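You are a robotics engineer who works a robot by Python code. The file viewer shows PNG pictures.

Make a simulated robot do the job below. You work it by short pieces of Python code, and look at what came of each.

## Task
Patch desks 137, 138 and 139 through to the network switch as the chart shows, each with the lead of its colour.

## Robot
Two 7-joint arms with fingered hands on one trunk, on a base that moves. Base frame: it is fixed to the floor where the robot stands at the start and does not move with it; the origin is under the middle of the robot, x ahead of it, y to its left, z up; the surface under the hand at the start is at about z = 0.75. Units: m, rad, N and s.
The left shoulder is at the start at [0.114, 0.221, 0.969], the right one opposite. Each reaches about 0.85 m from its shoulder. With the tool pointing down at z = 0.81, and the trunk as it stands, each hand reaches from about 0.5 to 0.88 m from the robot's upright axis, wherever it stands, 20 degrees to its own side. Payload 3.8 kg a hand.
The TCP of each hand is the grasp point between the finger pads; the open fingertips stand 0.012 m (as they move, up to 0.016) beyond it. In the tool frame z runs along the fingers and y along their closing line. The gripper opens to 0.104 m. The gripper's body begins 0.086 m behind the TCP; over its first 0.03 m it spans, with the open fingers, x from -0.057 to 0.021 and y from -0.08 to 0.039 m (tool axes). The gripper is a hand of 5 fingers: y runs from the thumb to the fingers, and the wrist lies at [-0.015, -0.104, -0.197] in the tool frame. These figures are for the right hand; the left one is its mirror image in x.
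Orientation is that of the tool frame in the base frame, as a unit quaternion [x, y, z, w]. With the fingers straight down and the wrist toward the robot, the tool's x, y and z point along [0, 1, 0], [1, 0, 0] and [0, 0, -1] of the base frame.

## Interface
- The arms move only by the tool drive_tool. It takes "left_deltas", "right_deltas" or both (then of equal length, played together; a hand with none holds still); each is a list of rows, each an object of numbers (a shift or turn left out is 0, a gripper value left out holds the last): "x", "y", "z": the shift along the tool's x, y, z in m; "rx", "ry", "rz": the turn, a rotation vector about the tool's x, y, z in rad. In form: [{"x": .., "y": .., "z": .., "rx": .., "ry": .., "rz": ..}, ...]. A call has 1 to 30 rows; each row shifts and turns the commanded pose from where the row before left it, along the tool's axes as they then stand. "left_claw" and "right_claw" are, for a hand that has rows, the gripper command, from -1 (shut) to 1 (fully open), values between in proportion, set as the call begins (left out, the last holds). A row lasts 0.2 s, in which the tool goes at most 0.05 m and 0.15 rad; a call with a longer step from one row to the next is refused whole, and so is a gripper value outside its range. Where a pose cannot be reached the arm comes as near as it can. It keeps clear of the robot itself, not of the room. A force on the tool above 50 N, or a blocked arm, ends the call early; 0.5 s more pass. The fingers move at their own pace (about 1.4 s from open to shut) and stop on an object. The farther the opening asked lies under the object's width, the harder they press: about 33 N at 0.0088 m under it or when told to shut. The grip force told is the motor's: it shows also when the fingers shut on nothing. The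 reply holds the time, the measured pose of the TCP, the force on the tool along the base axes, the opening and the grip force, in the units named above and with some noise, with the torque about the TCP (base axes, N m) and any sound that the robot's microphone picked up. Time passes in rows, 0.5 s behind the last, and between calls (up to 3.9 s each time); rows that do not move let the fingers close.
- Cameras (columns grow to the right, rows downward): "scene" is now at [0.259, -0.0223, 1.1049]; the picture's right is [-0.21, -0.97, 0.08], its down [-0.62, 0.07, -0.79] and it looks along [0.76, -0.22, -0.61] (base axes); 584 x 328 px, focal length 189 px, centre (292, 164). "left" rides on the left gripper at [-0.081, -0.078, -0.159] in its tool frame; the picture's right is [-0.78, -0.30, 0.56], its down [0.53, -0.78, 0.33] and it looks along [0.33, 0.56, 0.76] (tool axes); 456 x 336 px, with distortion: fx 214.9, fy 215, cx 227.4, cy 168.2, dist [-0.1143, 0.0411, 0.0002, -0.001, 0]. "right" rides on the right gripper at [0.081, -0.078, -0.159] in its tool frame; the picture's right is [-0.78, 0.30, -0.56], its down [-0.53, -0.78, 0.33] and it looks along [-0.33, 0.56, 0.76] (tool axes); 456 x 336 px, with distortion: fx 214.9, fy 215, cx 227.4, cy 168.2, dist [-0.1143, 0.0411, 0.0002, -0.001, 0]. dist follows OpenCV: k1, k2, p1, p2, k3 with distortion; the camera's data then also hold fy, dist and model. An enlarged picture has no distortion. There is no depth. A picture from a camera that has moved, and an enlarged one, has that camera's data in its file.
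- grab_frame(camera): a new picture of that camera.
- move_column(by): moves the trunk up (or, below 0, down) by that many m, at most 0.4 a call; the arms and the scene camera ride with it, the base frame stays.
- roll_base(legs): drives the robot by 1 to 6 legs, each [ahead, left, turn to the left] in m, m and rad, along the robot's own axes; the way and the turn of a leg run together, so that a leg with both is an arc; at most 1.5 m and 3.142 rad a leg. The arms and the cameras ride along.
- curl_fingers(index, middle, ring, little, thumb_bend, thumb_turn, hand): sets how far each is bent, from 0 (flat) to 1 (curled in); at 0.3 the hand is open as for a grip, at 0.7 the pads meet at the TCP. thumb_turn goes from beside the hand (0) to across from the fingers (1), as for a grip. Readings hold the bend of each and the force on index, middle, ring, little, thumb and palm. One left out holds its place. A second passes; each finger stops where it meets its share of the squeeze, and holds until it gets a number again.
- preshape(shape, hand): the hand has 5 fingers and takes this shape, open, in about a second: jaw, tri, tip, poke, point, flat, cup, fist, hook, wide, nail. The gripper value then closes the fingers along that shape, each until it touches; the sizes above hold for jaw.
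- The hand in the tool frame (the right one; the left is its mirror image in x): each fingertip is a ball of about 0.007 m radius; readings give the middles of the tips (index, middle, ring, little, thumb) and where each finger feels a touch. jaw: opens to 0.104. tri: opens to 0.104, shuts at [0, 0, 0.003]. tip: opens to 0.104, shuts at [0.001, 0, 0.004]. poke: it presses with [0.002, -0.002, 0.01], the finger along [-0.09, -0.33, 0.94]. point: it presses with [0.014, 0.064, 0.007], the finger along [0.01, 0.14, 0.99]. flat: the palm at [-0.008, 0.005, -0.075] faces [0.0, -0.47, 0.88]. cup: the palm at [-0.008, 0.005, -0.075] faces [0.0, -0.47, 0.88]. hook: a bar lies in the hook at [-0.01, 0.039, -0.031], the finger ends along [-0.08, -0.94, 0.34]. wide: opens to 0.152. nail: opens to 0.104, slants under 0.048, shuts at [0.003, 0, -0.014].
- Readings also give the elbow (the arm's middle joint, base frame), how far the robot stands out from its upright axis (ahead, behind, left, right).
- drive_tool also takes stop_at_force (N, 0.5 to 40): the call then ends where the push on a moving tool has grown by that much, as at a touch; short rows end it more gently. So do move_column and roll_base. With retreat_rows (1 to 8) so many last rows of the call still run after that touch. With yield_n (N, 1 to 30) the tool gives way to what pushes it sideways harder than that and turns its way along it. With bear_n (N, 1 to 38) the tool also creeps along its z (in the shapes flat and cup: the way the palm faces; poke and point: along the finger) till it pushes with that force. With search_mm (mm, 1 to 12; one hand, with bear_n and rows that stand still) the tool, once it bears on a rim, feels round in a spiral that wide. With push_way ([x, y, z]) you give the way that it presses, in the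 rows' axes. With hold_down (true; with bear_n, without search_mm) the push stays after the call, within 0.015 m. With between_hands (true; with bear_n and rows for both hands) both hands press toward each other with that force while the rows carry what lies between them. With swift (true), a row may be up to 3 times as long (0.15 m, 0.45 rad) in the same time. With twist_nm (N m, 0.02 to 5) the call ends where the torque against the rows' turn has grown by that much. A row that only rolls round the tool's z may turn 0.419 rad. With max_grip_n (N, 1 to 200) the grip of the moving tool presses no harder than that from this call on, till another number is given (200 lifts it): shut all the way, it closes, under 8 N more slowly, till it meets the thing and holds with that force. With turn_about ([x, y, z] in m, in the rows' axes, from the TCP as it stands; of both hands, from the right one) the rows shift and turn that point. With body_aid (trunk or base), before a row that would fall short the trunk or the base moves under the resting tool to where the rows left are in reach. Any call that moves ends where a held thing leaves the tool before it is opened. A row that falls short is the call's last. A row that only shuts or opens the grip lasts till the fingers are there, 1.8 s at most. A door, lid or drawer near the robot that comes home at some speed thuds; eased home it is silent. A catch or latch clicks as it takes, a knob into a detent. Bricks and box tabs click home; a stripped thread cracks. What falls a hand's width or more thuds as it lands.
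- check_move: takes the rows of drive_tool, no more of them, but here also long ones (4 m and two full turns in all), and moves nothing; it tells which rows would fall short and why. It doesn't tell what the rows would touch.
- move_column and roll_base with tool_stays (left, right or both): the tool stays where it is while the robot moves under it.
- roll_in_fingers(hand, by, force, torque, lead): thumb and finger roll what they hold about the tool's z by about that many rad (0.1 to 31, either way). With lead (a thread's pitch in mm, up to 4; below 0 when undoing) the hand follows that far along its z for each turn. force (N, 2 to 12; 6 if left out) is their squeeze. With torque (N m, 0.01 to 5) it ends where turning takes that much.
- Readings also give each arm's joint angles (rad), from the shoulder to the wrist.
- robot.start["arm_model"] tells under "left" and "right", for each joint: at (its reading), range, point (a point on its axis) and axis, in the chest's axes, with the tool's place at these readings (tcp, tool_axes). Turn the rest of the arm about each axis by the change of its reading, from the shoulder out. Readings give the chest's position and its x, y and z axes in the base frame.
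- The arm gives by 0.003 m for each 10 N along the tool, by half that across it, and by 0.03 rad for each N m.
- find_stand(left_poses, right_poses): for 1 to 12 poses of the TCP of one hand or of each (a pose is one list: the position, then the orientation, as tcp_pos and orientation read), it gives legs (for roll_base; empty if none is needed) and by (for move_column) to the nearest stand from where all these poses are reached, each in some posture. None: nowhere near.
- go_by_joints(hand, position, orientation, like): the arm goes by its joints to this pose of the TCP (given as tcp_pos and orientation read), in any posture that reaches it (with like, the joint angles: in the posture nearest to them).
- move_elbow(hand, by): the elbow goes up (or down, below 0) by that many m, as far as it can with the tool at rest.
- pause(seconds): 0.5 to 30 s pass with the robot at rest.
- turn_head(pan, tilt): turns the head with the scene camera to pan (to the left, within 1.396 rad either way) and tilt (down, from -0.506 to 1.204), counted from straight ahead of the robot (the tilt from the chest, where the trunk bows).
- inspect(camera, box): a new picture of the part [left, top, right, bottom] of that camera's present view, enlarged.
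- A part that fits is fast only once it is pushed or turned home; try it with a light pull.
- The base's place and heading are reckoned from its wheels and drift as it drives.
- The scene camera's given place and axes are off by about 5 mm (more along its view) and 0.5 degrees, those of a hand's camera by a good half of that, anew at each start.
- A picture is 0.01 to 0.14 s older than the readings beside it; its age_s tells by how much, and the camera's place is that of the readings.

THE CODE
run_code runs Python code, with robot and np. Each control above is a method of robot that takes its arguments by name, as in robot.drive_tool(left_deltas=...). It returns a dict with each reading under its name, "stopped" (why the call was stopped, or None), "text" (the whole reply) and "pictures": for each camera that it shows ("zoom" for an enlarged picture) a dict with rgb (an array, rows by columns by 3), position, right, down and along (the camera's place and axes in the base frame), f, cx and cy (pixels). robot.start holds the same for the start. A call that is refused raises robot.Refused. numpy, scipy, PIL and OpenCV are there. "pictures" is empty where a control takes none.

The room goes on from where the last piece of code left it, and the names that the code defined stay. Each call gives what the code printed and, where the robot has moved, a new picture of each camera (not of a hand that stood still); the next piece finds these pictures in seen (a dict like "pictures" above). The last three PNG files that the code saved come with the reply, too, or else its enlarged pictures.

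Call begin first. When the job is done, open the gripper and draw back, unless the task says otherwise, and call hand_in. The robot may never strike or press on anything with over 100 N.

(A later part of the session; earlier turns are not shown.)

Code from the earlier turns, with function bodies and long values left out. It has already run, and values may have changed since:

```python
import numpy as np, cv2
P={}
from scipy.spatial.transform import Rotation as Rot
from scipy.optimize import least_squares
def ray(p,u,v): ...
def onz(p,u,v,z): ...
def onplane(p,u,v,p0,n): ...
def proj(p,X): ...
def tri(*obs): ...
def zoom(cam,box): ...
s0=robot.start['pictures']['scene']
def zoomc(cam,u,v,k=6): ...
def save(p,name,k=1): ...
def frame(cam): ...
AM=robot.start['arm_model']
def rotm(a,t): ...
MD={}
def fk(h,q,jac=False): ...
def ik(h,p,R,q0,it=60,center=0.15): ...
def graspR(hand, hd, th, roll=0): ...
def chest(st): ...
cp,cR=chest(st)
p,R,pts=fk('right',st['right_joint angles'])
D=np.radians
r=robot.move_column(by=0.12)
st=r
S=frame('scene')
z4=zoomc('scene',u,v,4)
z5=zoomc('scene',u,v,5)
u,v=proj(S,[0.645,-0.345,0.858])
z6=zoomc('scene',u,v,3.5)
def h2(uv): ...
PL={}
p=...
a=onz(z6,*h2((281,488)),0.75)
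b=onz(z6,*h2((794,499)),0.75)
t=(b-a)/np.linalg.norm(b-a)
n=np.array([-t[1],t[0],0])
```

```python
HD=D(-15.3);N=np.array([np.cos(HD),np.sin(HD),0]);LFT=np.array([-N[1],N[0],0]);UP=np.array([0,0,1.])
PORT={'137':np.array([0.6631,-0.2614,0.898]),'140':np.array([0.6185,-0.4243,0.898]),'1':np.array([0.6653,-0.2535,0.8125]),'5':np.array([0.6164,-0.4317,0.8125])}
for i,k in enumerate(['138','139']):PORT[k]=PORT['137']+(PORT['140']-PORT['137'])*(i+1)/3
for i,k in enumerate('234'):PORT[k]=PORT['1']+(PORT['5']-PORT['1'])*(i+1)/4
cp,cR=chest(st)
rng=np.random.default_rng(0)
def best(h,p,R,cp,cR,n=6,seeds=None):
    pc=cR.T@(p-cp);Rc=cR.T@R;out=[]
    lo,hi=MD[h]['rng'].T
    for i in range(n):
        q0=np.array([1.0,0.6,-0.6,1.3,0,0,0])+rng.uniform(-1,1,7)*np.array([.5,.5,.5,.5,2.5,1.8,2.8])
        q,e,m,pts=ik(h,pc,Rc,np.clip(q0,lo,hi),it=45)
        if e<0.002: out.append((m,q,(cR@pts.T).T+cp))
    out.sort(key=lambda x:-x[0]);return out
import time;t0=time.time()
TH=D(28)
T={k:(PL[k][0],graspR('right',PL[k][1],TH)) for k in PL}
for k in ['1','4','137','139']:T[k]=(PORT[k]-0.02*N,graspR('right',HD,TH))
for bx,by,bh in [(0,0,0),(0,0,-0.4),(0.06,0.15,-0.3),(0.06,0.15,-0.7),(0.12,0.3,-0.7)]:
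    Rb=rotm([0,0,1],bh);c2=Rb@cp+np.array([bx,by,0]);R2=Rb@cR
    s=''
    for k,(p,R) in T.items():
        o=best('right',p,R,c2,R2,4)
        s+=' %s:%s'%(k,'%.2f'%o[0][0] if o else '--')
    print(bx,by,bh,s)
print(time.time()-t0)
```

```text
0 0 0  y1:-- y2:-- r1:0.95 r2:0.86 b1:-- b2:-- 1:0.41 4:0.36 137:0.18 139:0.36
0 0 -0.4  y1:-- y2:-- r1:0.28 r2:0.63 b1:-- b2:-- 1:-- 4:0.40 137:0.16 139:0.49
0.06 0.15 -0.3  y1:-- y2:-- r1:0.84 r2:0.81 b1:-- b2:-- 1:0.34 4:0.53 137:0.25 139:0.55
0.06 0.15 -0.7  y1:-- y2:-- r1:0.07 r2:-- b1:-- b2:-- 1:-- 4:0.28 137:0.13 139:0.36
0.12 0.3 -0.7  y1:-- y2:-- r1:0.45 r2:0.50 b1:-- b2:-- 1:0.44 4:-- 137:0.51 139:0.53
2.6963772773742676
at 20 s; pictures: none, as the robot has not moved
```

```python
robot.turn_head(pan=-0.1,tilt=1.2)
def chest_at(c):
    f=c/0.12;p=np.array([0.076+0.0018,0,0.9834])*(1-f)+np.array([0.0224+0.0018,0,1.1196])*f
    a=np.arcsin(0.3689)*(1-f)+np.arcsin(0.1817)*f
    return p,rotm([0,1,0],a)
for k in PL: T[k+'v']=(PL[k][0],graspR('right',PL[k][1],0))
T['stage']=(np.array([0.5,-0.2,0.76]),graspR('right',HD,TH))
T['stage90']=(np.array([0.5,-0.2,0.76]),graspR('right',HD+D(90),TH))
T['stage180']=(np.array([0.45,-0.2,0.76]),graspR('right',HD+D(180),TH))
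for c in [0,0.06]:
  cp,cR=chest_at(c)
  for a,l,bh in [(0,0,0),(0.05,0,0),(0.05,0.1,0),(0.05,0.1,-0.27),(0.05,0.2,-0.27),(0.05,0.2,0),(0.05,0.35,-0.27)]:
    Rb=rotm([0,0,1],bh);c2=Rb@cp+a*N+l*LFT;R2=Rb@cR
    s=''
    for k,(p,R) in T.items():
        o=best('right',p,R,c2,R2,4)
        s+=' %s:%s'%(k,'%.2f'%o[0][0] if o else '--')
    print(c,a,l,bh,s)
```

```text
0 0 0 0  y1:0.42 y2:0.56 r1:0.73 r2:0.09 b1:-- b2:-- 1:0.03 4:0.25 137:0.18 139:0.18 y1v:0.64 y2v:0.81 r1v:0.51 r2v:0.22 b1v:-- b2v:-- stage:0.23 stage90:0.05 stage180:0.55
0 0.05 0 0  y1:0.57 y2:0.64 r1:0.53 r2:0.28 b1:-- b2:-- 1:0.20 4:0.19 137:0.17 139:0.18 y1v:0.70 y2v:0.74 r1v:0.34 r2v:0.05 b1v:-- b2v:-- stage:0.00 stage90:-- stage180:0.47
0 0.05 0.1 0  y1:0.67 y2:0.59 r1:0.42 r2:0.24 b1:-- b2:0.17 1:0.08 4:0.18 137:0.10 139:0.14 y1v:0.69 y2v:0.54 r1v:0.16 r2v:-- b1v:-- b2v:-- stage:-- stage90:-- stage180:0.52
0 0.05 0.1 -0.27  y1:0.40 y2:0.59 r1:0.67 r2:0.45 b1:-- b2:-- 1:0.00 4:0.33 137:0.22 139:0.23 y1v:0.59 y2v:0.45 r1v:0.41 r2v:0.17 b1v:-- b2v:-- stage:0.14 stage90:0.08 stage180:0.58
0 0.05 0.2 -0.27  y1:0.58 y2:0.64 r1:0.63 r2:0.49 b1:-- b2:-- 1:0.32 4:0.39 137:0.33 139:0.27 y1v:0.78 y2v:0.70 r1v:0.31 r2v:0.15 b1v:-- b2v:-- stage:0.09 stage90:0.20 stage180:0.40
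0 0.05 0.2 0  y1:0.62 y2:0.56 r1:0.41 r2:0.32 b1:-- b2:0.20 1:0.24 4:0.50 137:0.36 139:0.24 y1v:0.50 y2v:0.44 r1v:0.10 r2v:-- b1v:-- b2v:-- stage:-- stage90:0.12 stage180:0.59
0 0.05 0.35 -0.27  y1:0.62 y2:0.36 r1:0.61 r2:0.58 b1:-- b2:0.30 1:0.34 4:0.53 137:0.31 139:0.57 y1v:0.63 y2v:0.62 r1v:0.37 r2v:0.35 b1v:-- b2v:-- stage:0.11 stage90:0.57 stage180:0.18
0.06 0 0 0  y1:-- y2:0.55 r1:0.91 r2:0.19 b1:-- b2:-- 1:0.14 4:0.34 137:0.30 139:0.14 y1v:0.57 y2v:0.85 r1v:0.64 r2v:0.35 b1v:-- b2v:-- stage:0.07 stage90:0.21 stage180:0.65
0.06 0.05 0 0  y1:0.47 y2:0.65 r1:0.70 r2:0.44 b1:-- b2:-- 1:0.09 4:0.28 137:0.00 139:0.22 y1v:0.64 y2v:0.89 r1v:0.47 r2v:0.18 b1v:-- b2v:-- stage:0.22 stage90:0.05 stage180:0.63
0.06 0.05 0.1 0  y1:0.70 y2:0.62 r1:0.58 r2:0.39 b1:-- b2:-- 1:0.19 4:0.31 137:0.22 139:0.17 y1v:0.84 y2v:0.68 r1v:0.30 r2v:0.08 b1v:-- b2v:-- stage:0.13 stage90:0.08 stage180:0.59
0.06 0.05 0.1 -0.27  y1:0.28 y2:0.57 r1:0.84 r2:0.61 b1:-- b2:-- 1:0.17 4:0.43 137:0.35 139:0.13 y1v:0.54 y2v:0.80 r1v:0.54 r2v:0.26 b1v:-- b2v:-- stage:0.24 stage90:0.24 stage180:0.63
0.06 0.05 0.2 -0.27  y1:0.64 y2:-- r1:0.79 r2:0.65 b1:-- b2:-- 1:0.27 4:0.39 137:0.35 139:0.34 y1v:0.84 y2v:0.68 r1v:0.44 r2v:0.28 b1v:-- b2v:-- stage:0.20 stage90:0.35 stage180:0.41
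0.06 0.05 0.2 0  y1:0.65 y2:0.56 r1:0.56 r2:0.46 b1:-- b2:0.28 1:0.29 4:0.41 137:0.21 139:0.57 y1v:0.33 y2v:0.58 r1v:0.23 r2v:0.11 b1v:-- b2v:-- stage:0.05 stage90:0.24 stage180:0.53
0.06 0.05 0.35 -0.27  y1:0.63 y2:0.39 r1:0.66 r2:0.70 b1:-- b2:-- 1:0.49 4:0.61 137:0.44 139:0.43 y1v:0.78 y2v:0.70 r1v:0.50 r2v:0.47 b1v:-- b2v:-- stage:0.27 stage90:0.62 stage180:0.26
at 21 s; pictures: scene
```

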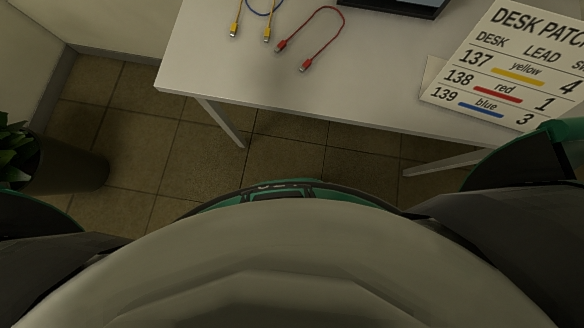

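```python
S2=seen['scene']
def tc(p): return np.array([p@N,p@LFT,p[2]])
for k,uv in {'legL':(245,148),'legR':(404,174),'pot':(110,172),'pot2':(100,156),'pot3':(100,190),'wallL':(30,120),'corner':(72,50)}.items(): print(k,tc(onz(S2,*uv,0)))
print('legtop',tc(onz(S2,200,98,0.72)),'tablecorner',tc(onz(S2,153,88,0.75)),tc(onz(S2,500,148,0.75)))
print('legs from S',tc(onz(S,216,281,0)),tc(onz(S,398,278,0)))
print({k:tc(PL[k][0]) for k in PL},{k:tc(PORT[k]) for k in PORT})
TL={}
for k in PL: TL[k]=(PL[k][0],graspR('left',PL[k][1],TH));TL[k+'v']=(PL[k][0],graspR('left',PL[k][1],0))
def bestL(p,R,cp,cR,n=6):
    pc=cR.T@(p-cp);Rc=cR.T@R;out=[];lo,hi=MD['left']['rng'].T
    return best('left',p,R,cp,cR,n)
for c in [0,0.06]:
  cp,cR=chest_at(c)
  for a,l,bh in [(0,0,0),(0.0,0.25,-0.27),(0.0,0.3,-0.27),(0.0,0.35,-0.27),(0.0,0.45,-0.27),(0.0,0.35,-0.1)]:
    Rb=rotm([0,0,1],bh);c2=Rb@cp+a*N+l*LFT;R2=Rb@cR
    s=''
    for k,(p,R) in T.items():
        o=best('right',p,R,c2,R2,5)
        s+=' %s:%s'%(k,'%.2f'%o[0][0] if o else '--')
    print(c,a,l,bh,s);s='     left'
    for k,(p,R) in TL.items():
        o=best('left',p,R,c2,R2,5)
        s+=' %s:%s'%(k,'%.2f'%o[0][0] if o else '--')
    print(s)
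```

```text
legL [0.4075 0.3678 0.    ]
legR [ 0.4141 -0.6845  0.    ]
pot [0.1064 1.1735 0.    ]
pot2 [0.195  1.2715 0.    ]
pot3 [-0.0122  1.195   0.    ]
wallL [0.3503 1.8065 0.    ]
corner [0.9057 1.7406 0.    ]
legtop [0.3575 0.3184 0.72  ] tablecorner [0.3491 0.4281 0.75  ] [ 0.3431 -0.4818  0.75  ]
legs from S [0.4141 0.3704 0.    ] [ 0.4111 -0.6841  0.    ]
{'y1': array([0.5628, 0.256 , 0.763 ]), 'y2': array([0.5638, 0.1628, 0.763 ]), 'r1': array([0.5355, 0.1167, 0.763 ]), 'r2': array([0.4901, 0.0403, 0.763 ]), 'b1': array([0.8379, 0.1746, 0.763 ]), 'b2': array([0.7943, 0.0973, 0.763 ])} {'137': array([ 0.7086, -0.0772,  0.898 ]), '140': array([ 0.7085, -0.2461,  0.898 ]), '1': array([ 0.7086, -0.069 ,  0.8125]), '5': array([ 0.7085, -0.2537,  0.8125]), '138': array([ 0.7086, -0.1335,  0.898 ]), '139': array([ 0.7086, -0.1898,  0.898 ]), '2': array([ 0.7086, -0.1152,  0.8125]), '3': array([ 0.7085, -0.1614,  0.8125]), '4': array([ 0.7085, -0.2076,  0.8125])}
0 0 0 0  y1:0.45 y2:0.56 r1:0.73 r2:0.47 b1:-- b2:-- 1:0.29 4:0.25 137:0.23 139:0.18 y1v:0.64 y2v:0.81 r1v:0.51 r2v:0.22 b1v:-- b2v:-- stage:0.19 stage90:0.05 stage180:0.52
     left y1:-- y1v:0.64 y2:0.31 y2v:0.75 r1:-- r1v:0.53 r2:0.21 r2v:0.64 b1:-- b1v:-- b2:-- b2v:--
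0 0.0 0.25 -0.27  y1:0.61 y2:0.48 r1:0.68 r2:0.62 b1:-- b2:-- 1:0.32 4:0.52 137:0.30 139:0.35 y1v:0.76 y2v:0.76 r1v:0.50 r2v:0.37 b1v:-- b2v:-- stage:0.25 stage90:0.47 stage180:0.31
     left y1:0.60 y1v:0.75 y2:0.54 y2v:0.73 r1:-- r1v:0.49 r2:-- r2v:0.31 b1:-- b1v:-- b2:-- b2v:--
0 0.0 0.3 -0.27  y1:0.57 y2:0.43 r1:0.62 r2:0.56 b1:-- b2:-- 1:0.43 4:0.53 137:0.35 139:0.46 y1v:0.73 y2v:0.75 r1v:0.52 r2v:0.43 b1v:-- b2v:-- stage:0.25 stage90:0.58 stage180:0.21
     left y1:0.62 y1v:0.78 y2:0.35 y2v:0.59 r1:-- r1v:0.31 r2:-- r2v:0.11 b1:-- b1v:-- b2:-- b2v:--
0 0.0 0.35 -0.27  y1:0.52 y2:0.37 r1:0.56 r2:0.58 b1:-- b2:-- 1:0.47 4:0.54 137:0.39 139:0.53 y1v:0.69 y2v:0.69 r1v:0.56 r2v:0.52 b1v:-- b2v:-- stage:0.29 stage90:0.72 stage180:0.20
     left y1:0.47 y1v:0.70 y2:0.01 y2v:0.43 r1:-- r1v:0.06 r2:-- r2v:-- b1:-- b1v:-- b2:-- b2v:--
0 0.0 0.45 -0.27  y1:0.40 y2:0.23 r1:0.52 r2:0.54 b1:-- b2:-- 1:0.53 4:0.70 137:0.51 139:0.61 y1v:0.71 y2v:0.56 r1v:0.73 r2v:0.66 b1v:-- b2v:-- stage:0.44 stage90:0.76 stage180:--
     left y1:-- y1v:0.39 y2:-- y2v:0.00 r1:-- r1v:-- r2:-- r2v:-- b1:-- b1v:-- b2:-- b2v:--
0 0.0 0.35 -0.1  y1:0.55 y2:0.39 r1:0.59 r2:0.73 b1:-- b2:0.29 1:0.52 4:0.54 137:0.37 139:0.58 y1v:0.69 y2v:0.67 r1v:0.45 r2v:0.44 b1v:-- b2v:-- stage:0.19 stage90:0.68 stage180:0.21
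     left y1:-- y1v:0.43 y2:-- y2v:0.11 r1:-- r1v:-- r2:-- r2v:-- b1:-- b1v:-- b2:-- b2v:--
0.06 0 0 0  y1:-- y2:0.62 r1:0.91 r2:0.63 b1:-- b2:-- 1:0.33 4:0.34 137:0.25 139:0.28 y1v:0.57 y2v:0.85 r1v:0.64 r2v:0.35 b1v:-- b2v:-- stage:0.18 stage90:0.21 stage180:0.65
     left y1:-- y1v:0.67 y2:-- y2v:0.81 r1:-- r1v:0.54 r2:-- r2v:0.57 b1:-- b1v:-- b2:-- b2v:--
0.06 0.0 0.25 -0.27  y1:0.45 y2:0.45 r1:0.72 r2:0.67 b1:-- b2:-- 1:0.51 4:0.53 137:0.43 139:0.53 y1v:0.83 y2v:0.87 r1v:0.64 r2v:0.50 b1v:-- b2v:-- stage:0.35 stage90:0.61 stage180:0.36
     left y1:0.55 y1v:0.81 y2:0.33 y2v:0.67 r1:-- r1v:0.40 r2:-- r2v:0.24 b1:-- b1v:-- b2:-- b2v:--
0.06 0.0 0.3 -0.27  y1:0.53 y2:0.33 r1:0.66 r2:0.64 b1:-- b2:-- 1:0.56 4:0.53 137:0.37 139:0.58 y1v:0.78 y2v:0.82 r1v:0.66 r2v:0.56 b1v:-- b2v:-- stage:0.37 stage90:0.73 stage180:0.28
     left y1:0.44 y1v:0.77 y2:-- y2v:0.49 r1:-- r1v:0.17 r2:-- r2v:-- b1:-- b1v:-- b2:-- b2v:--
0.06 0.0 0.35 -0.27  y1:0.50 y2:0.35 r1:0.63 r2:0.66 b1:-- b2:-- 1:0.54 4:0.65 137:0.52 139:0.58 y1v:0.83 y2v:0.77 r1v:0.70 r2v:0.65 b1v:-- b2v:-- stage:0.32 stage90:0.87 stage180:0.19
     left y1:-- y1v:0.60 y2:-- y2v:0.37 r1:-- r1v:-- r2:-- r2v:-- b1:-- b1v:-- b2:-- b2v:--
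0.06 0.0 0.45 -0.27  y1:0.39 y2:0.13 r1:0.57 r2:0.38 b1:-- b2:-- 1:0.56 4:0.69 137:0.58 139:0.73 y1v:0.80 y2v:0.55 r1v:0.83 r2v:0.77 b1v:-- b2v:-- stage:0.55 stage90:0.86 stage180:--
     left y1:-- y1v:0.32 y2:-- y2v:-- r1:-- r1v:-- r2:-- r2v:-- b1:-- b1v:-- b2:-- b2v:--
0.06 0.0 0.35 -0.1  y1:0.57 y2:0.42 r1:0.64 r2:0.69 b1:-- b2:-- 1:0.46 4:0.67 137:0.40 139:0.57 y1v:0.78 y2v:0.67 r1v:0.58 r2v:0.55 b1v:-- b2v:-- stage:0.33 stage90:0.80 stage180:0.19
     left y1:-- y1v:0.35 y2:-- y2v:-- r1:-- r1v:-- r2:-- r2v:-- b1:-- b1v:-- b2:-- b2v:--
at 21 s; pictures: none, as the robot has not moved
```

```python
def upd(r):
    global st
    st=r
    if r.get('stopped'): print('STOPPED:',r['stopped'])
    return r
def pose(h='right',s=None):
    s=s or st
    return np.array(s[h+'_tcp_pos']),Rot.from_quat(s[h+'_orientation']).as_matrix()
def Q(R): return [float(x) for x in Rot.from_matrix(R).as_quat()]
def W(n,l,z): return n*N+l*LFT+z*UP
r=upd(robot.roll_base(legs=[[0,0,-0.266],[-0.02,0.28,0]]))
print(r['robot x, y, heading'],r['stands out'])
r=upd(robot.move_column(by=-0.06))
print(r['chest position'],r['chest axes'])
Rl=graspR('left',HD-D(70),0)
r=upd(robot.go_by_joints(hand='left',position=[float(x) for x in W(0.42,0.70,1.05)],orientation=Q(Rl)))
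print(r['text'])
robot.turn_head(pan=-0.4,tilt=0.45)
```

```text
[0.0535, 0.279, -0.262] [0.644, 0.331, 0.36, 0.512]
[0.1028, 0.2627, 1.0536] [[0.9296, -0.2517, -0.2692], [0.2614, 0.9652, 0.0], [0.2598, -0.0703, 0.9631]]
time: 28.9
left_tcp_pos: [0.5902, 0.5643, 1.0498]
left_orientation: [0.677, 0.736, 0.0, -0.001]
left_wrist_force: [-0.5, -0.2, -0.1]
left_moment: [0.01, 0.01, 0.01]
left_width: 0.1036
left_gripper_force: 0.0
left_shape: jaw
left_bend: [0.3, 0.3, 0.3, 0.3, 0.3, 0.97]
left_finger forces: [0.0, 0.1, 0.0, 0.0, 0.0, 0.0]
left_fingertips: [[-0.0055, 0.0583, 0.0029], [0.0107, 0.0582, 0.0042], [0.0276, 0.0602, -0.0006], [0.0437, 0.0566, -0.0196], [0.0002, -0.0585, 0.0019]]
left_joint angles: [2.168, 1.614, -1.211, 2.07, 1.426, -1.714, 0.719]
left_elbow: [0.2857, 0.743, 1.0546]
right_tcp_pos: [0.3961, -0.0313, 1.2166]
right_orientation: [0.794, 0.608, 0.0, 0.0]
right_wrist_force: [0.5, 0.3, 0.0]
right_moment: [0.01, 0.03, 0.03]
right_width: 0.0161
right_gripper_force: 0.0
right_shape: nail
right_bend: [0.73, 0.93, 0.95, 0.96, 0.5, 1.0]
right_finger forces: [0.0, 0.0, 0.0, 0.0, 0.0, 0.1]
right_fingertips: [[0.0031, 0.0154, -0.0131], [-0.0085, -0.0044, -0.0469], [-0.0244, -0.007, -0.055], [-0.0363, -0.0076, -0.062], [0.0023, -0.0164, -0.0151]]
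right_joint angles: [2.541, 0.93, -1.145, 1.803, -1.422, 2.016, -2.227]
right_elbow: [0.1622, -0.2077, 1.175]
trunk travel left (down, up): [-0.133, 0.323]
robot x, y, heading: [0.0535, 0.2789, -0.26]
stands out: [0.512, 0.331, 0.578, 0.515]
chest position: [0.1008, 0.2641, 1.0531]
chest axes: [[0.9291, -0.2516, -0.271], [0.2613, 0.9653, -0.0001], [0.2616, -0.0708, 0.9626]]
head pan, tilt: [-0.099, 1.201]
at 30 s; pictures: scene, right, left
```

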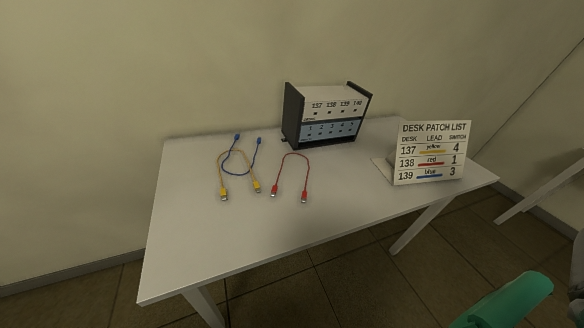

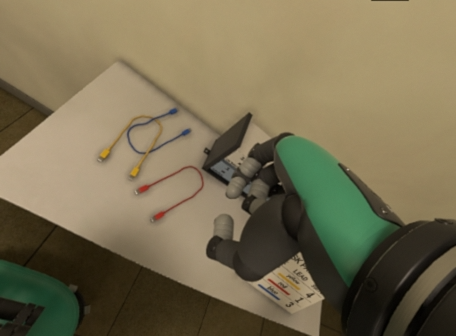

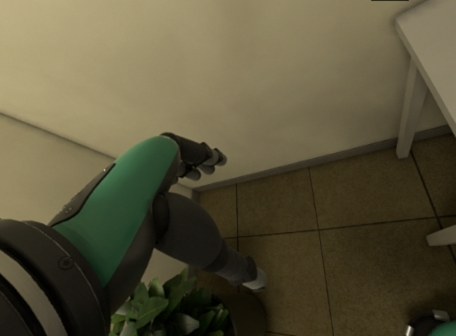

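```python
cp,cR=chest(st)
def GR(hd,th=28,hand='right'): return graspR(hand,HD+D(hd),D(th))
def simpath(h,q,poses,n=12):
    cp,cR=chest(st);out=[];p0,R0,_=fk(h,q);p0=cp+cR@p0;R0=cR@R0;mm=9;ee=0;zmin=9
    for p1,R1 in poses:
        rv=Rot.from_matrix(R1@R0.T).as_rotvec()
        for s in np.linspace(0,1,n+1)[1:]:
            p=p0+(p1-p0)*s;R=Rot.from_rotvec(rv*s).as_matrix()@R0
            q,e,m,pts=ik(h,cR.T@(p-cp),cR.T@R,q,it=16,center=0.03);mm=min(mm,m);ee=max(ee,e)
        p0,R0=p1,R1;out.append((q.round(2),tc(cp+cR@pts[3]).round(2)))
    return mm,ee,out
for m,q,pts in best('right',W(0.66,-0.13,0.83),GR(0),cp,cR,16):
    mm,ee,out=simpath('right',q,[(W(0.55,0,0.85),GR(90)),(W(0.5,0.05,0.77),GR(150)),(W(0.56,0.16,0.77),GR(185))])
    print('%.2f'%m,q.round(2),tc(pts[3]).round(2),'| %.2f %.3f'%(mm,ee),out[1],out[2][0])
```

```text
0.55 [ 1.91  0.96 -1.8   1.48 -2.31  1.43 -0.75] [ 0.26 -0.16  1.05] | 0.00 0.493 (array([ 0.91,  0.69, -0.35,  1.37, -1.57,  1.68, -3.  ]), array([ 0.23, -0.12,  0.87])) [ 1.6   0.08 -0.89  0.21 -1.58  1.84 -3.  ]
0.55 [ 1.91  0.96 -1.8   1.48 -2.31  1.43 -0.75] [ 0.26 -0.16  1.05] | 0.00 0.493 (array([ 0.91,  0.69, -0.35,  1.37, -1.57,  1.68, -3.  ]), array([ 0.23, -0.12,  0.87])) [ 1.6   0.08 -0.89  0.21 -1.58  1.84 -3.  ]
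0.55 [ 1.91  0.96 -1.8   1.48 -2.31  1.43 -0.75] [ 0.26 -0.16  1.05] | 0.00 0.493 (array([ 0.91,  0.69, -0.35,  1.37, -1.57,  1.68, -3.  ]), array([ 0.23, -0.12,  0.87])) [ 1.6   0.08 -0.89  0.21 -1.58  1.84 -3.  ]
0.42 [ 1.45  0.93 -1.14  1.48  0.54 -1.59  2.2 ] [ 0.25 -0.16  0.98] | 0.25 0.000 (array([ 1.13,  0.97, -0.85,  1.42,  1.94, -1.4 , -0.63]), array([ 0.22, -0.17,  0.94])) [ 1.64  0.23 -1.45  0.45  2.14 -1.76 -1.25]
0.42 [ 1.44  0.93 -1.13  1.48  0.54 -1.59  2.19] [ 0.25 -0.16  0.98] | 0.25 0.000 (array([ 1.13,  0.97, -0.85,  1.42,  1.94, -1.4 , -0.63]), array([ 0.22, -0.17,  0.94])) [ 1.64  0.23 -1.45  0.45  2.14 -1.76 -1.25]
0.42 [ 1.43  0.92 -1.12  1.48  0.53 -1.59  2.19] [ 0.25 -0.16  0.97] | 0.25 0.000 (array([ 1.13,  0.97, -0.85,  1.42,  1.94, -1.4 , -0.63]), array([ 0.22, -0.17,  0.94])) [ 1.64  0.23 -1.45  0.45  2.14 -1.76 -1.25]
0.40 [ 0.95  0.18  0.07  1.48 -0.48 -1.61  1.44] [0.27 0.01 0.84] | 0.25 0.000 (array([ 1.13,  0.97, -0.85,  1.42,  1.94, -1.4 , -0.63]), array([ 0.22, -0.17,  0.94])) [ 1.64  0.23 -1.45  0.45  2.14 -1.76 -1.25]
0.40 [ 0.95  0.18  0.07  1.48 -0.48 -1.61  1.44] [0.27 0.01 0.84] | 0.25 0.000 (array([ 1.13,  0.97, -0.85,  1.42,  1.94, -1.4 , -0.63]), array([ 0.22, -0.17,  0.94])) [ 1.64  0.23 -1.45  0.45  2.14 -1.76 -1.25]
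0.38 [ 1.3   0.87 -0.92  1.48  0.42 -1.63  2.11] [ 0.25 -0.15  0.95] | 0.25 0.000 (array([ 1.13,  0.97, -0.85,  1.42,  1.94, -1.4 , -0.63]), array([ 0.22, -0.17,  0.94])) [ 1.64  0.23 -1.45  0.45  2.14 -1.76 -1.25]
0.37 [ 0.99 -0.04  0.29  1.48  2.43  1.5  -1.87] [0.28 0.06 0.84] | 0.00 0.705 (array([ 0.78, -0.13,  0.72,  1.85,  2.86,  2.01, -3.  ]), array([0.23, 0.08, 0.8 ])) [ 1.26 -0.15  0.51  0.88  2.86  1.98 -3.  ]
at 30 s; pictures: none, as the robot has not moved
```

```python
def rows_to(p0,R0,p1,R1,step=0.03,astep=0.12,nmin=1):
    rv=Rot.from_matrix(R1@R0.T).as_rotvec()
    n=int(max(nmin,np.ceil(np.linalg.norm(p1-p0)/step),np.ceil(np.linalg.norm(rv)/astep)))
    rows=[];pa,Ra=p0,R0
    for i in range(1,n+1):
        pb=p0+(p1-p0)*i/n;Rb=Rot.from_rotvec(rv*i/n).as_matrix()@R0
        d=Ra.T@(pb-pa);w=Rot.from_matrix(Ra.T@Rb).as_rotvec()
        rows.append(dict(zip(['x','y','z','rx','ry','rz'],[float(v) for v in np.r_[d,w]])));pa,Ra=pb,Rb
    return rows
def drive(h,rows,**k):
    if 'claw' in k: k[h+'_claw']=k.pop('claw')
    return upd(robot.drive_tool(**{h+'_deltas':rows},**k))
def move(p,R=None,h='right',step=0.03,astep=0.12,**k):
    p0,R0=pose(h)
    if R is None:R=R0
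    rows=rows_to(p0,R0,np.array(p,float),R,step,astep)
    while rows:
        r=drive(h,rows[:30],**k);rows=rows[30:]
        if r['stopped']:break
    return r
def err(p,R,h='right'):
    p0,R0=pose(h);return (tc(p0-p)*1000).round(1),np.degrees(tc(Rot.from_matrix(R0@R.T).as_rotvec())).round(2)
def show(h='right'):
    p,R=pose(h);print('t',st['time'],'tcp',tc(p).round(4),'F',tc(np.array(st[h+'_wrist_force'])).round(1),'w',st[h+'_width'],'grip',st[h+'_gripper_force'],'q',st[h+'_joint angles'],'elbow',tc(np.array(st[h+'_elbow'])).round(2))
def claw(w): return float(np.clip(w/0.104*2-1,-1,1))
upd(robot.preshape(shape='tip',hand='right'))
p=W(0.47,0.0,1.08);R=GR(60)
q,e,m,_=ik('right',cR.T@(p-cp),cR.T@R,[1.5,0.95,-1.1,1.5,1.0,-1.5,1.0]);print(q,e,m)
r=upd(robot.go_by_joints(hand='right',position=[float(x) for x in p],orientation=Q(R),like=[float(x) for x in q]))
show();print(err(p,R))
r=drive('right',[{}]*3,claw=claw(0.036));show()
```

```text
[ 1.7421  1.4234 -0.7637  2.16    1.4493 -1.5557  1.3886] 2.893937978911208e-16 0.3532483814108187
t 36.4 tcp [0.4697 0.0008 1.0805] F [ 0.2  1.3 -0.7] w 0.1034 grip 0.1 q [1.777, 1.426, -0.784, 2.159, 1.461, -1.564, 1.391] elbow [ 0.13 -0.23  1.06]
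(array([-0.3,  0.8,  0.5]), array([ 0.14,  0.09, -0.2 ]))
t 38.4 tcp [0.47   0.0007 1.08  ] F [0.6 0.1 0.4] w 0.0343 grip 0.1 q [1.775, 1.426, -0.784, 2.159, 1.461, -1.562, 1.389] elbow [ 0.13 -0.23  1.06]
at 38 s; pictures: scene, right
```

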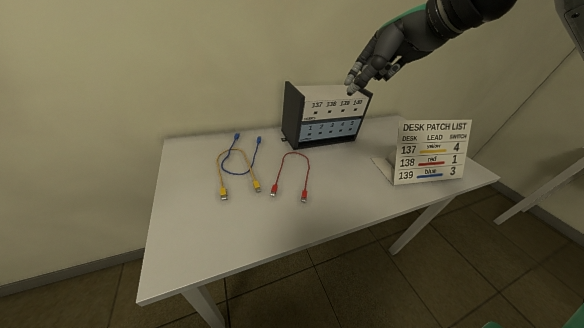

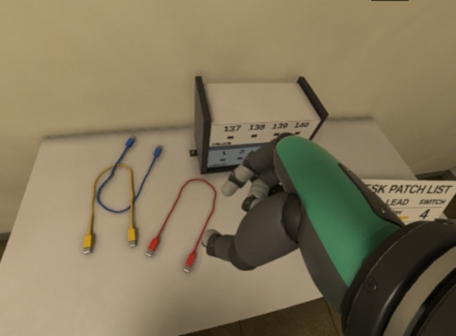

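```python
def zoom_at(cam,Xs,margin=0.02,kmax=6,F=None):
    F=F or frame(cam);Xs=np.atleast_2d(Xs)
    W_,H_=(584,328) if cam=='scene' else (456,336)
    uv=np.atleast_2d(proj(F,Xs));d=np.linalg.norm(Xs-F['position'],axis=1).min();m=margin/d*F['f']
    lo=uv.min(0)-m;hi=uv.max(0)+m;c=(lo+hi)/2
    k=min(kmax,W_/(hi[0]-lo[0]),H_/(hi[1]-lo[1]));k=max(k,1.05)
    return zoomc(cam,c[0],c[1],k)
def rectify(p,o,ex,ey,w,h,res):
    xs=(np.arange(w)-(w-1)/2)*res;ys=(np.arange(h)-(h-1)/2)*res
    X=o+xs[None,:,None]*ex+ys[:,None,None]*ey
    uv=proj(p,X.reshape(-1,3)).reshape(h,w,2).astype(np.float32)-0.5
    return cv2.remap(p['rgb'],uv[...,0],uv[...,1],cv2.INTER_CUBIC,borderValue=(255,0,255))
CAL=[]
def calshot():
    F=frame('right');zs=[]
    for ks in (['137','138','1','2'],['139','140','3','4','5']):
        zs.append(zoom_at('right',[PORT[k] for k in ks],0.02,F=F))
    s=upd(robot.pause(seconds=0.5))
    CAL.append(dict(zs=zs,st=s));return F
ims=[]
for n,l,z,hd,th in [(0.55,-0.08,0.92,45,28),(0.55,-0.12,0.84,25,28),(0.60,-0.15,0.84,0,28),(0.55,-0.02,0.86,0,28),(0.58,-0.12,0.93,0,28),(0.56,-0.12,0.86,10,48)]:
    r=move(W(n,l,z),GR(hd,th));show();print(err(W(n,l,z),GR(hd,th)))
    if r['stopped']:break
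    robot.pause(seconds=0.5)
    ims.append(calshot()['rgb'])
save(np.vstack([np.hstack(ims[:3]),np.hstack(ims[3:])]),'a.png')
```

```text
t 40.4 tcp [ 0.5504 -0.0808  0.9186] F [-0.   0.5  0.6] w 0.035 grip 0.1 q [1.433, 1.522, -1.004, 2.086, 1.042, -1.166, 1.6] elbow [ 0.11 -0.23  1.04]
(array([ 0.4, -0.8, -1.4]), array([-0.21, -0.27, -0.16]))
t 42.5 tcp [ 0.5513 -0.1185  0.8413] F [-0.3  0.  -0.5] w 0.035 grip 0.0 q [1.297, 1.48, -1.091, 2.075, 0.747, -1.255, 2.025] elbow [ 0.12 -0.23  1.02]
(array([1.3, 1.5, 1.3]), array([0.32, 0.13, 0.31]))
t 44.7 tcp [ 0.5988 -0.1523  0.8395] F [ 0.2 -0.  -0.3] w 0.035 grip 0.0 q [1.36, 1.154, -1.07, 1.766, 0.602, -1.637, 2.238] elbow [ 0.2  -0.2   0.99]
(array([-1.2, -2.3, -0.5]), array([-0.04,  0.2 , -0.34]))
t 47.1 tcp [ 0.549  -0.0198  0.8624] F [0.8 0.5 1. ] w 0.035 grip 0.0 q [1.37, 0.983, -1.075, 2.046, 0.585, -2.009, 2.457] elbow [ 0.24 -0.17  0.97]
(array([-1. ,  0.2,  2.4]), array([-0.07, -0.17, -0.01]))
t 49.4 tcp [ 0.5795 -0.1211  0.928 ] F [-0.7 -0.4  0.1] w 0.035 grip 0.0 q [1.478, 1.136, -0.981, 1.873, 0.675, -1.859, 2.175] elbow [ 0.21 -0.19  1.  ]
(array([-0.5, -1.1, -2. ]), array([-0.01, -0.02,  0.14]))
t 51.7 tcp [ 0.561  -0.1198  0.8591] F [-0.6  0.8 -0.4] w 0.035 grip 0.1 q [1.15, 1.478, -1.044, 2.173, 0.414, -1.293, 2.594] elbow [ 0.12 -0.23  1.02]
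(array([ 1. ,  0.2, -0.9]), array([ 0.08, -0.08, -0.19]))
at 53 s; pictures: scene, right, a.png
```

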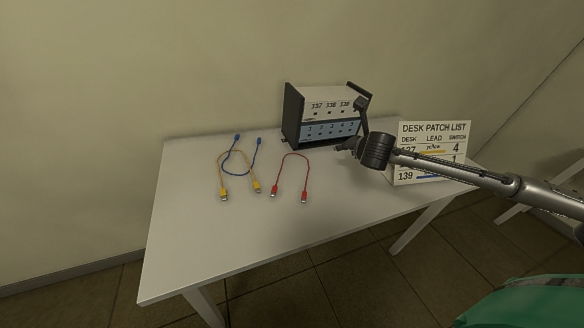

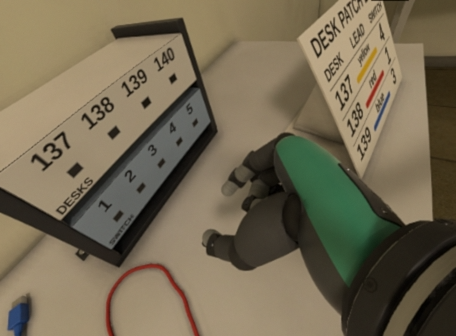

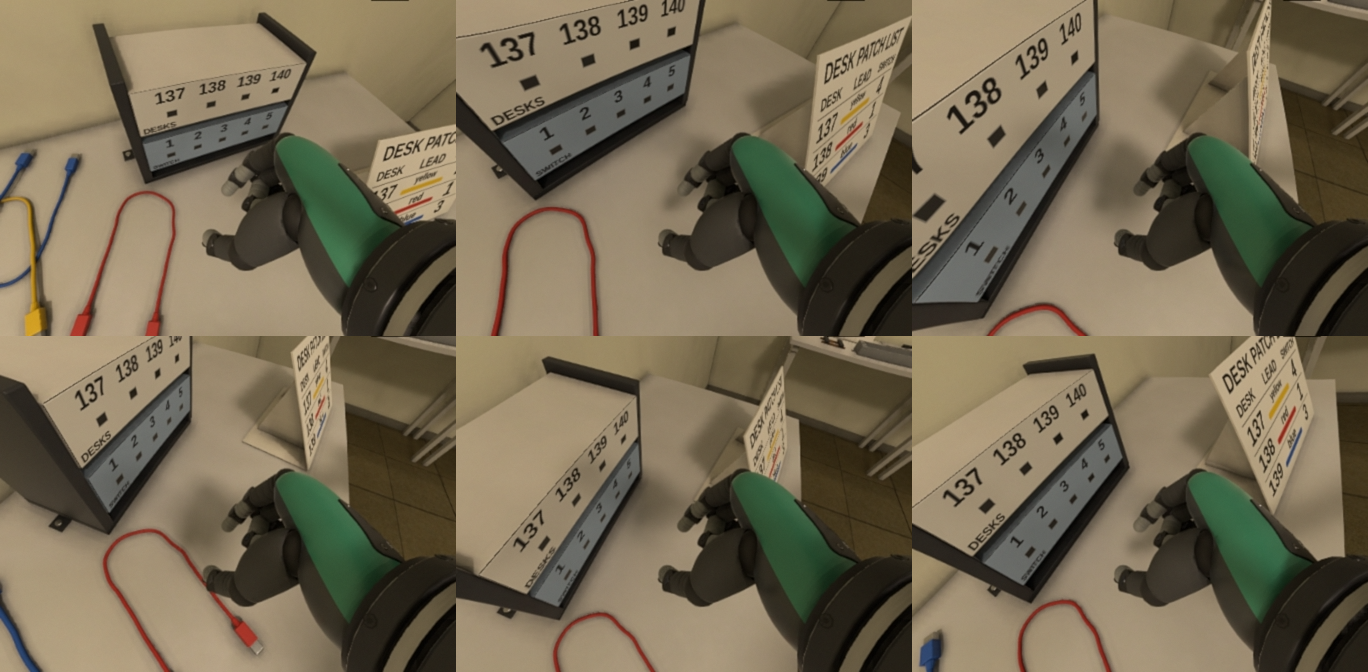

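```python
KS=[['137','138','1','2'],['139','140','3','4','5']]
def findsock(p,X,half=0.016,res=0.0002):
    n=int(2*half/res);im=rectify(p,X,-LFT,-UP,n,n,res)
    g=cv2.GaussianBlur(im.astype(np.float32).mean(2),(0,0),1.0)
    bg=np.percentile(g,70);dk=np.percentile(g,4)
    m=(g<(bg+dk)/2).astype(np.uint8)
    nl,lab,stt,cen=cv2.connectedComponentsWithStats(m);bestc=None
    for i in range(1,nl):
        x,y,w,h,a=stt[i]
        if x==0 or y==0 or x+w==n or y+h==n: continue
        if a*res*res<70e-6 or a*res*res>220e-6 or a/(w*h)<0.7: continue
        d=np.linalg.norm(cen[i]-n/2)
        if bestc is None or d<bestc[0]:bestc=(d,i)
    if bestc is None:return None,im,None
    i=bestc[1];c=(cen[i]-(n-1)/2)*res
    Y=X-LFT*c[0]-UP*c[1];im=im.copy();cv2.circle(im,tuple(int(round(v)) for v in cen[i]),2,(255,0,0),-1)
    return proj(p,Y),im,(stt[i][2]*res,stt[i][3]*res)
OBS=[];rowsim=[]
for ci,c in enumerate(CAL):
    row=[]
    for z,ks in zip(c['zs'],KS):
        for k in ks:
            uv,im,sz=findsock(z,PORT[k],0.02);row.append(cv2.resize(im,(130,130)))
            if uv is not None:OBS.append((ci,z,k,uv,sz))
    rowsim.append(np.hstack(row))
save(np.vstack(rowsim),'a.png');print(len(OBS),np.median([o[4] for o in OBS],0))
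for c in CAL:
    p,R=pose('right',c['st']);z=c['zs'][0];print(R.T@(z['position']-p),R.T@z['along'],c['zs'][1]['position']-z['position'])
```

```text
36 [0.0138 0.0097]
[ 0.0829 -0.0775 -0.162 ] [-0.3328  0.556   0.7616] [0. 0. 0.]
[ 0.0806 -0.0786 -0.1592] [-0.3344  0.5542  0.7623] [0. 0. 0.]
[ 0.0817 -0.0786 -0.1594] [-0.3337  0.5545  0.7623] [0. 0. 0.]
[ 0.08   -0.0775 -0.1611] [-0.3327  0.5528  0.764 ] [0. 0. 0.]
[ 0.0807 -0.0774 -0.159 ] [-0.3346  0.5542  0.7622] [0. 0. 0.]
[ 0.0827 -0.0777 -0.161 ] [-0.332   0.557   0.7613] [0. 0. 0.]
at 53 s; pictures: a.png
```

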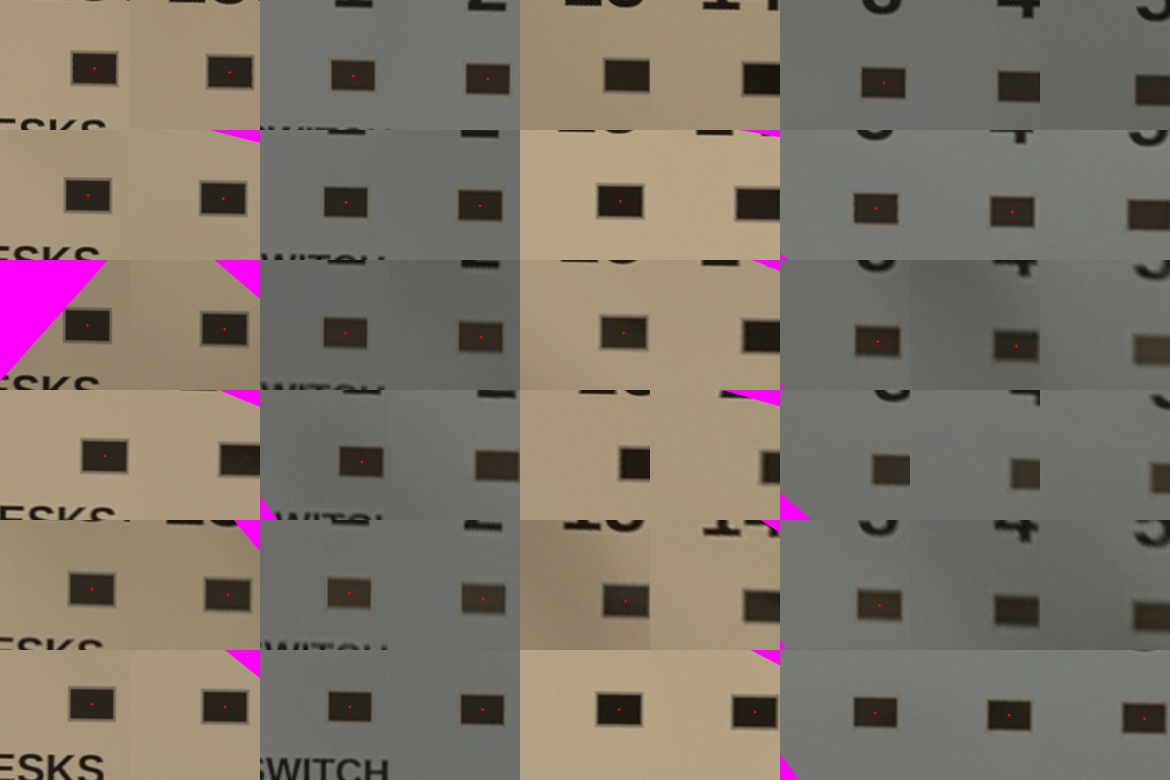

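```python
for i in range(8):
    s=robot.pause(seconds=0.5);g=robot.grab_frame(camera='right');F=g['pictures']['right']
    print(s['time'],s['right_tcp_pos'],s['right_orientation'],s['robot x, y, heading'],s['chest position'],F['position'],F['along'])
print(g.keys(),g['text'])
```

```text
53.2 [0.5095, -0.2638, 0.8587] [0.912, -0.045, 0.406, 0.018] [0.0535, 0.2789, -0.26] [0.1025, 0.2635, 1.0509] [ 0.4531 -0.1809  1.0283] [ 0.2882 -0.5848 -0.7583]
53.7 [0.5095, -0.2638, 0.8587] [0.912, -0.045, 0.406, 0.018] [0.0535, 0.2789, -0.26] [0.1025, 0.2635, 1.0509] [ 0.4531 -0.1809  1.0283] [ 0.2881 -0.5847 -0.7583]
54.2 [0.5095, -0.2638, 0.8587] [0.912, -0.045, 0.406, 0.018] [0.0535, 0.2789, -0.26] [0.1025, 0.2635, 1.0509] [ 0.4531 -0.1809  1.0283] [ 0.2881 -0.5848 -0.7583]
54.7 [0.5095, -0.2639, 0.8587] [0.912, -0.045, 0.406, 0.018] [0.0535, 0.2789, -0.26] [0.1025, 0.2635, 1.0509] [ 0.4531 -0.1809  1.0283] [ 0.2881 -0.5848 -0.7583]
55.2 [0.5095, -0.2639, 0.8587] [0.912, -0.045, 0.406, 0.018] [0.0535, 0.2789, -0.26] [0.1025, 0.2635, 1.0509] [ 0.4531 -0.1809  1.0283] [ 0.2881 -0.5848 -0.7583]
55.7 [0.5095, -0.2638, 0.8587] [0.912, -0.045, 0.406, 0.018] [0.0535, 0.2789, -0.26] [0.1025, 0.2635, 1.0509] [ 0.4531 -0.1809  1.0283] [ 0.2881 -0.5848 -0.7583]
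56.2 [0.5095, -0.2638, 0.8587] [0.912, -0.045, 0.406, 0.018] [0.0535, 0.2789, -0.26] [0.1025, 0.2635, 1.0509] [ 0.4531 -0.1809  1.0283] [ 0.2881 -0.5848 -0.7583]
56.8 [0.5095, -0.2639, 0.8587] [0.912, -0.045, 0.406, 0.018] [0.0535, 0.2789, -0.26] [0.1025, 0.2635, 1.0509] [ 0.4531 -0.1809  1.0283] [ 0.2881 -0.5848 -0.7583]
dict_keys(['stopped', 'text', 'taken', 'pictures']) taken
at 57 s; pictures: scene
```

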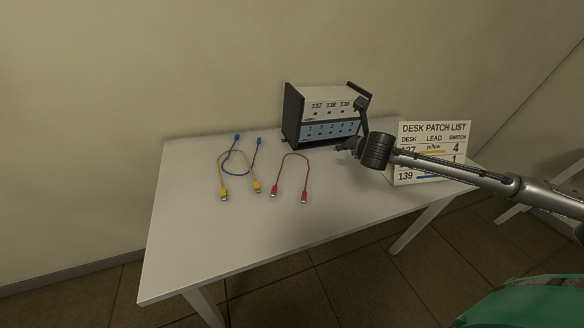

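```python
def camR(p): return Rot.from_matrix(np.stack([p['right'],p['down'],p['along']],1)).as_matrix()
def corr(p,x):
    R=camR(p);q=dict(p);q['position']=p['position']+R@x[:3];R=R@Rot.from_rotvec(x[3:6]).as_matrix()
    q['right'],q['down'],q['along']=R.T;return q
def grid(g):
    n0,l0,z0,a,du,dl,ol,dz,dn=g
    t=np.sin(a)*-N+np.cos(a)*LFT;nn=np.cos(a)*N+np.sin(a)*LFT;o=W(n0,l0,z0);G={}
    for i,k in enumerate(['137','138','139','140']):G[k]=o-t*du*(i-1.5)
    for i,k in enumerate('12345'):G[k]=o-t*(dl*(i-2)+ol)-UP*dz+nn*dn
    return G
g0=np.array([0.7086,-0.1616,0.898,0,0.0563,0.0462,0,0.0855,0])
Tpos=np.mean([pose('right',c['st'])[1].T@(c['zs'][0]['position']-pose('right',c['st'])[0]) for c in CAL],0)
TR=Rot.from_matrix([pose('right',c['st'])[1].T@camR(c['zs'][0]) for c in CAL]).mean().as_matrix()
def fromtcp(z,s):
    p,R=pose('right',s);q=dict(z);q['position']=p+R@Tpos;q['right'],q['down'],q['along']=(R@TR).T;return q
def fit(mode):
    def res(x):
        G=grid(x[:9]);o=[]
        for ci,z,k,uv,sz in OBS:
            p=corr(z if mode=='cam' else fromtcp(z,CAL[ci]['st']),x[9:]);d=np.linalg.norm(G[k]-p['position'])
            o+=list((proj(p,G[k])-uv)/p['f']*d*1000)
        return np.r_[o,x[9:12]/0.003*0.3,x[12:]/0.005*0.3]
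    s=least_squares(res,np.r_[g0,np.zeros(6)],x_scale=0.001);print(mode,s.x,np.sqrt(np.mean(s.fun[:-6]**2)));return s
s=fit('cam')
for it in range(2):
    OBS=[];G=grid(s.x[:9])
    for ci,c in enumerate(CAL):
        for z,ks in zip(c['zs'],KS):
            for k in ks:
                uv,im,sz=findsock(corr(z,s.x[9:]),G[k],0.014)
                if uv is not None:OBS.append((ci,z,k,uv,sz))
    print(len(OBS));s=fit('cam')
s2=fit('tcp')
for ci in range(6):
    idx=[i for i,o in enumerate(OBS) if o[0]==ci];print(ci,s.fun[:-6].reshape(-1,2)[idx].mean(0),s.fun[:-6].reshape(-1,2)[idx].std(0),s2.fun[:-6].reshape(-1,2)[idx].mean(0))
print(np.median([o[4] for o in OBS],0),Tpos)
```

```text
cam [ 0.7015 -0.1709  0.9043 -0.0128  0.0558  0.046  -0.0011  0.0854 -0.0001  0.0059 -0.0057 -0.001  -0.0085 -0.0093 -0.0104] 0.5951560975400159
54
cam [ 0.7022 -0.17    0.9047 -0.0103  0.0559  0.046  -0.0008  0.0856  0.0003  0.0054 -0.0041 -0.0019 -0.0028 -0.0097 -0.0091] 0.6603007319919159
54
cam [ 0.7022 -0.17    0.9047 -0.0103  0.0559  0.046  -0.0008  0.0856  0.0002  0.0054 -0.0041 -0.002  -0.0028 -0.0098 -0.0091] 0.6627711117002235
tcp [ 0.7014 -0.1716  0.8971 -0.0105  0.0557  0.0457  0.      0.0841 -0.0006  0.0007  0.0012  0.0068  0.0061  0.0078 -0.0055] 0.6122635623214245
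0 [-0.3876  0.7193] [0.2466 0.1546] [-0.5523 -0.4617]
1 [ 0.3541 -1.1017] [0.24   0.3643] [0.9729 0.5616]
2 [-0.0369 -0.2914] [0.3055 0.464 ] [-0.8274  0.0166]
3 [-0.2673  0.0137] [0.332  0.6277] [-0.0914 -0.1066]
4 [ 0.5772 -0.3422] [0.1911 0.2197] [0.3561 0.7642]
5 [-0.2805  1.1579] [0.2114 0.14  ] [ 0.1424 -0.8328]
[0.0132 0.0092] [ 0.0815 -0.0779 -0.1603]
at 57 s; pictures: none, as the robot has not moved
```

```python
GRID=(s.x[:9]+s2.x[:9])/2
PORT=grid(GRID)
r=move(W(0.53,0.0,0.88),GR(70,28));show()
r=move(W(0.53,0.11,0.82),GR(149,28));show()
robot.pause(seconds=0.5)
z=zoom_at('right',[W(0.53,0.11,0.76),pose()[0]],0.04);save(z,'a.png',2)
robot.turn_head(pan=-0.45,tilt=0.5)
```

```text
t 59.1 tcp [ 0.5277 -0.0003  0.882 ] F [-0.1 -0.2 -0.2] w 0.035 grip 0.0 q [1.213, 1.524, -0.904, 2.147, 1.204, -0.897, 1.243] elbow [ 0.11 -0.23  1.03]
t 62.1 tcp [0.5309 0.1104 0.8194] F [-0.1 -0.5  0.7] w 0.035 grip 0.0 q [1.349, 0.859, -0.993, 1.401, 1.948, -1.374, -0.457] elbow [ 0.26 -0.14  0.95]
at 64 s; pictures: scene, right, a.png
```

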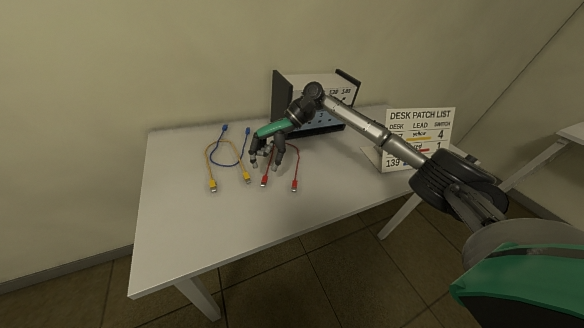

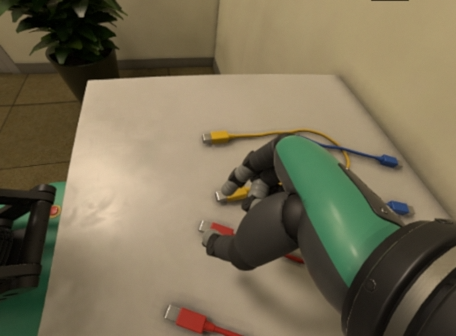

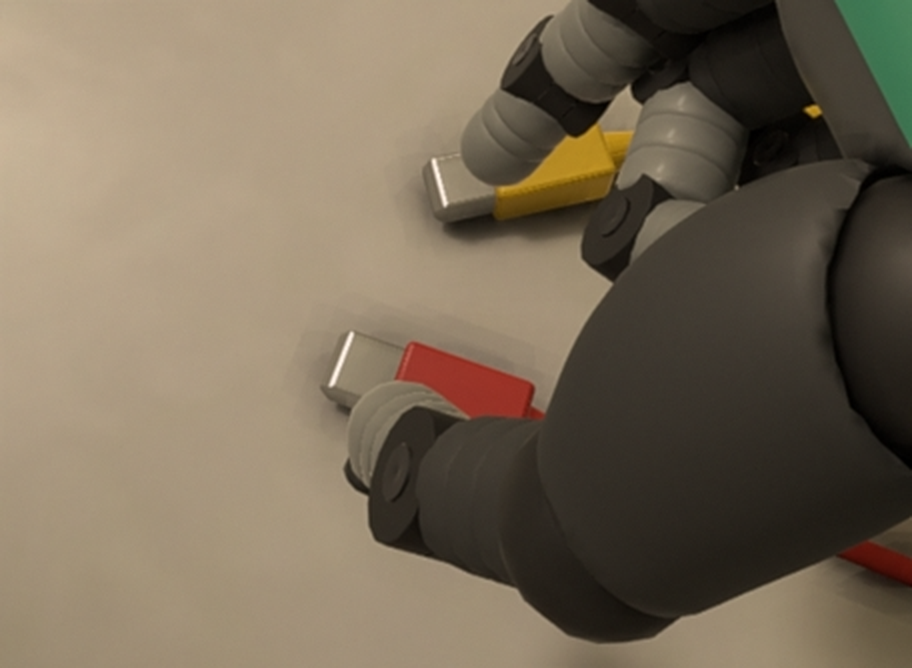

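```python
def fused(z,s,h='right'):
    p,R=pose(h,s);Rc=camR(z)@TR.T;pc=z['position']-Rc@Tpos
    Rm=Rot.from_matrix([R,Rc]).mean().as_matrix();return (p+pc)/2,Rm
def camfrom(z,p,R,x):
    q=dict(z);q['position']=p+R@Tpos;q['right'],q['down'],q['along']=(R@TR).T;return corr(q,x)
st=upd(robot.pause(seconds=0.5))
F=frame('right');zt=zoom_at('right',[pose()[0]],0.035,F=F)
ft=np.array(st['right_fingertips'])
def draw(p,pts=[],segs=[],circ=[],k=2,col=(0,255,0)):
    im=cv2.resize(p['rgb'],None,fx=k,fy=k,interpolation=cv2.INTER_CUBIC)
    f=lambda X:tuple(int(v) for v in np.round((proj(p,X)*k-0.5)*16))
    for X in pts:cv2.circle(im,f(X),2*16,col,-1,cv2.LINE_AA,4)
    for a,b in segs:cv2.line(im,f(a),f(b),col,1,cv2.LINE_AA,4)
    for X,r in circ:cv2.circle(im,f(X),int(16*k*r*p['f']/np.dot(X-p['position'],p['along'])),col,1,cv2.LINE_AA,4)
    return im
c=camfrom(zt,np.zeros(3),np.eye(3),np.zeros(6))
save(draw(c,circ=[(ft[0],0.007),(ft[4],0.007),(ft[1],0.007)],pts=[ft[0],ft[4]]),'a.png')
print(ft)
p,R=fused(z,st);cz=camfrom(z,p,R,np.zeros(6))
def topview(c,o,half=0.04,res=0.0001,marks=[]):
    n=int(2*half/res);im=rectify(c,o,-LFT,-N,n,n,res).copy();t=tc(o)
    for ax in (0,1):
        for v in np.arange(np.ceil((t[ax]-half)*100),(t[ax]+half)*100):
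            q=int(round((t[ax]-v/100)/res+(n-1)/2));ov=im.copy()
            if ax==0:cv2.line(ov,(0,q),(n,q),(0,255,255),1);cv2.putText(im,'%.2f'%(v/100),(2,q-2),0,0.4,(0,255,255))
            else:cv2.line(ov,(q,0),(q,n),(0,255,255),1);cv2.putText(im,'%.2f'%(v/100),(q+2,12),0,0.4,(0,255,255))
            im=cv2.addWeighted(im,0.7,ov,0.3,0)
    return im
save(topview(cz,W(0.53,0.11,0.763)),'b.png')
```

```text
[[ 0.0001  0.0248  0.004 ]
 [-0.0085 -0.0044 -0.0469]
 [-0.0244 -0.007  -0.055 ]
 [-0.0368 -0.0079 -0.0616]
 [-0.0004 -0.0266  0.0027]]
at 64 s; pictures: scene, a.png, b.png
```

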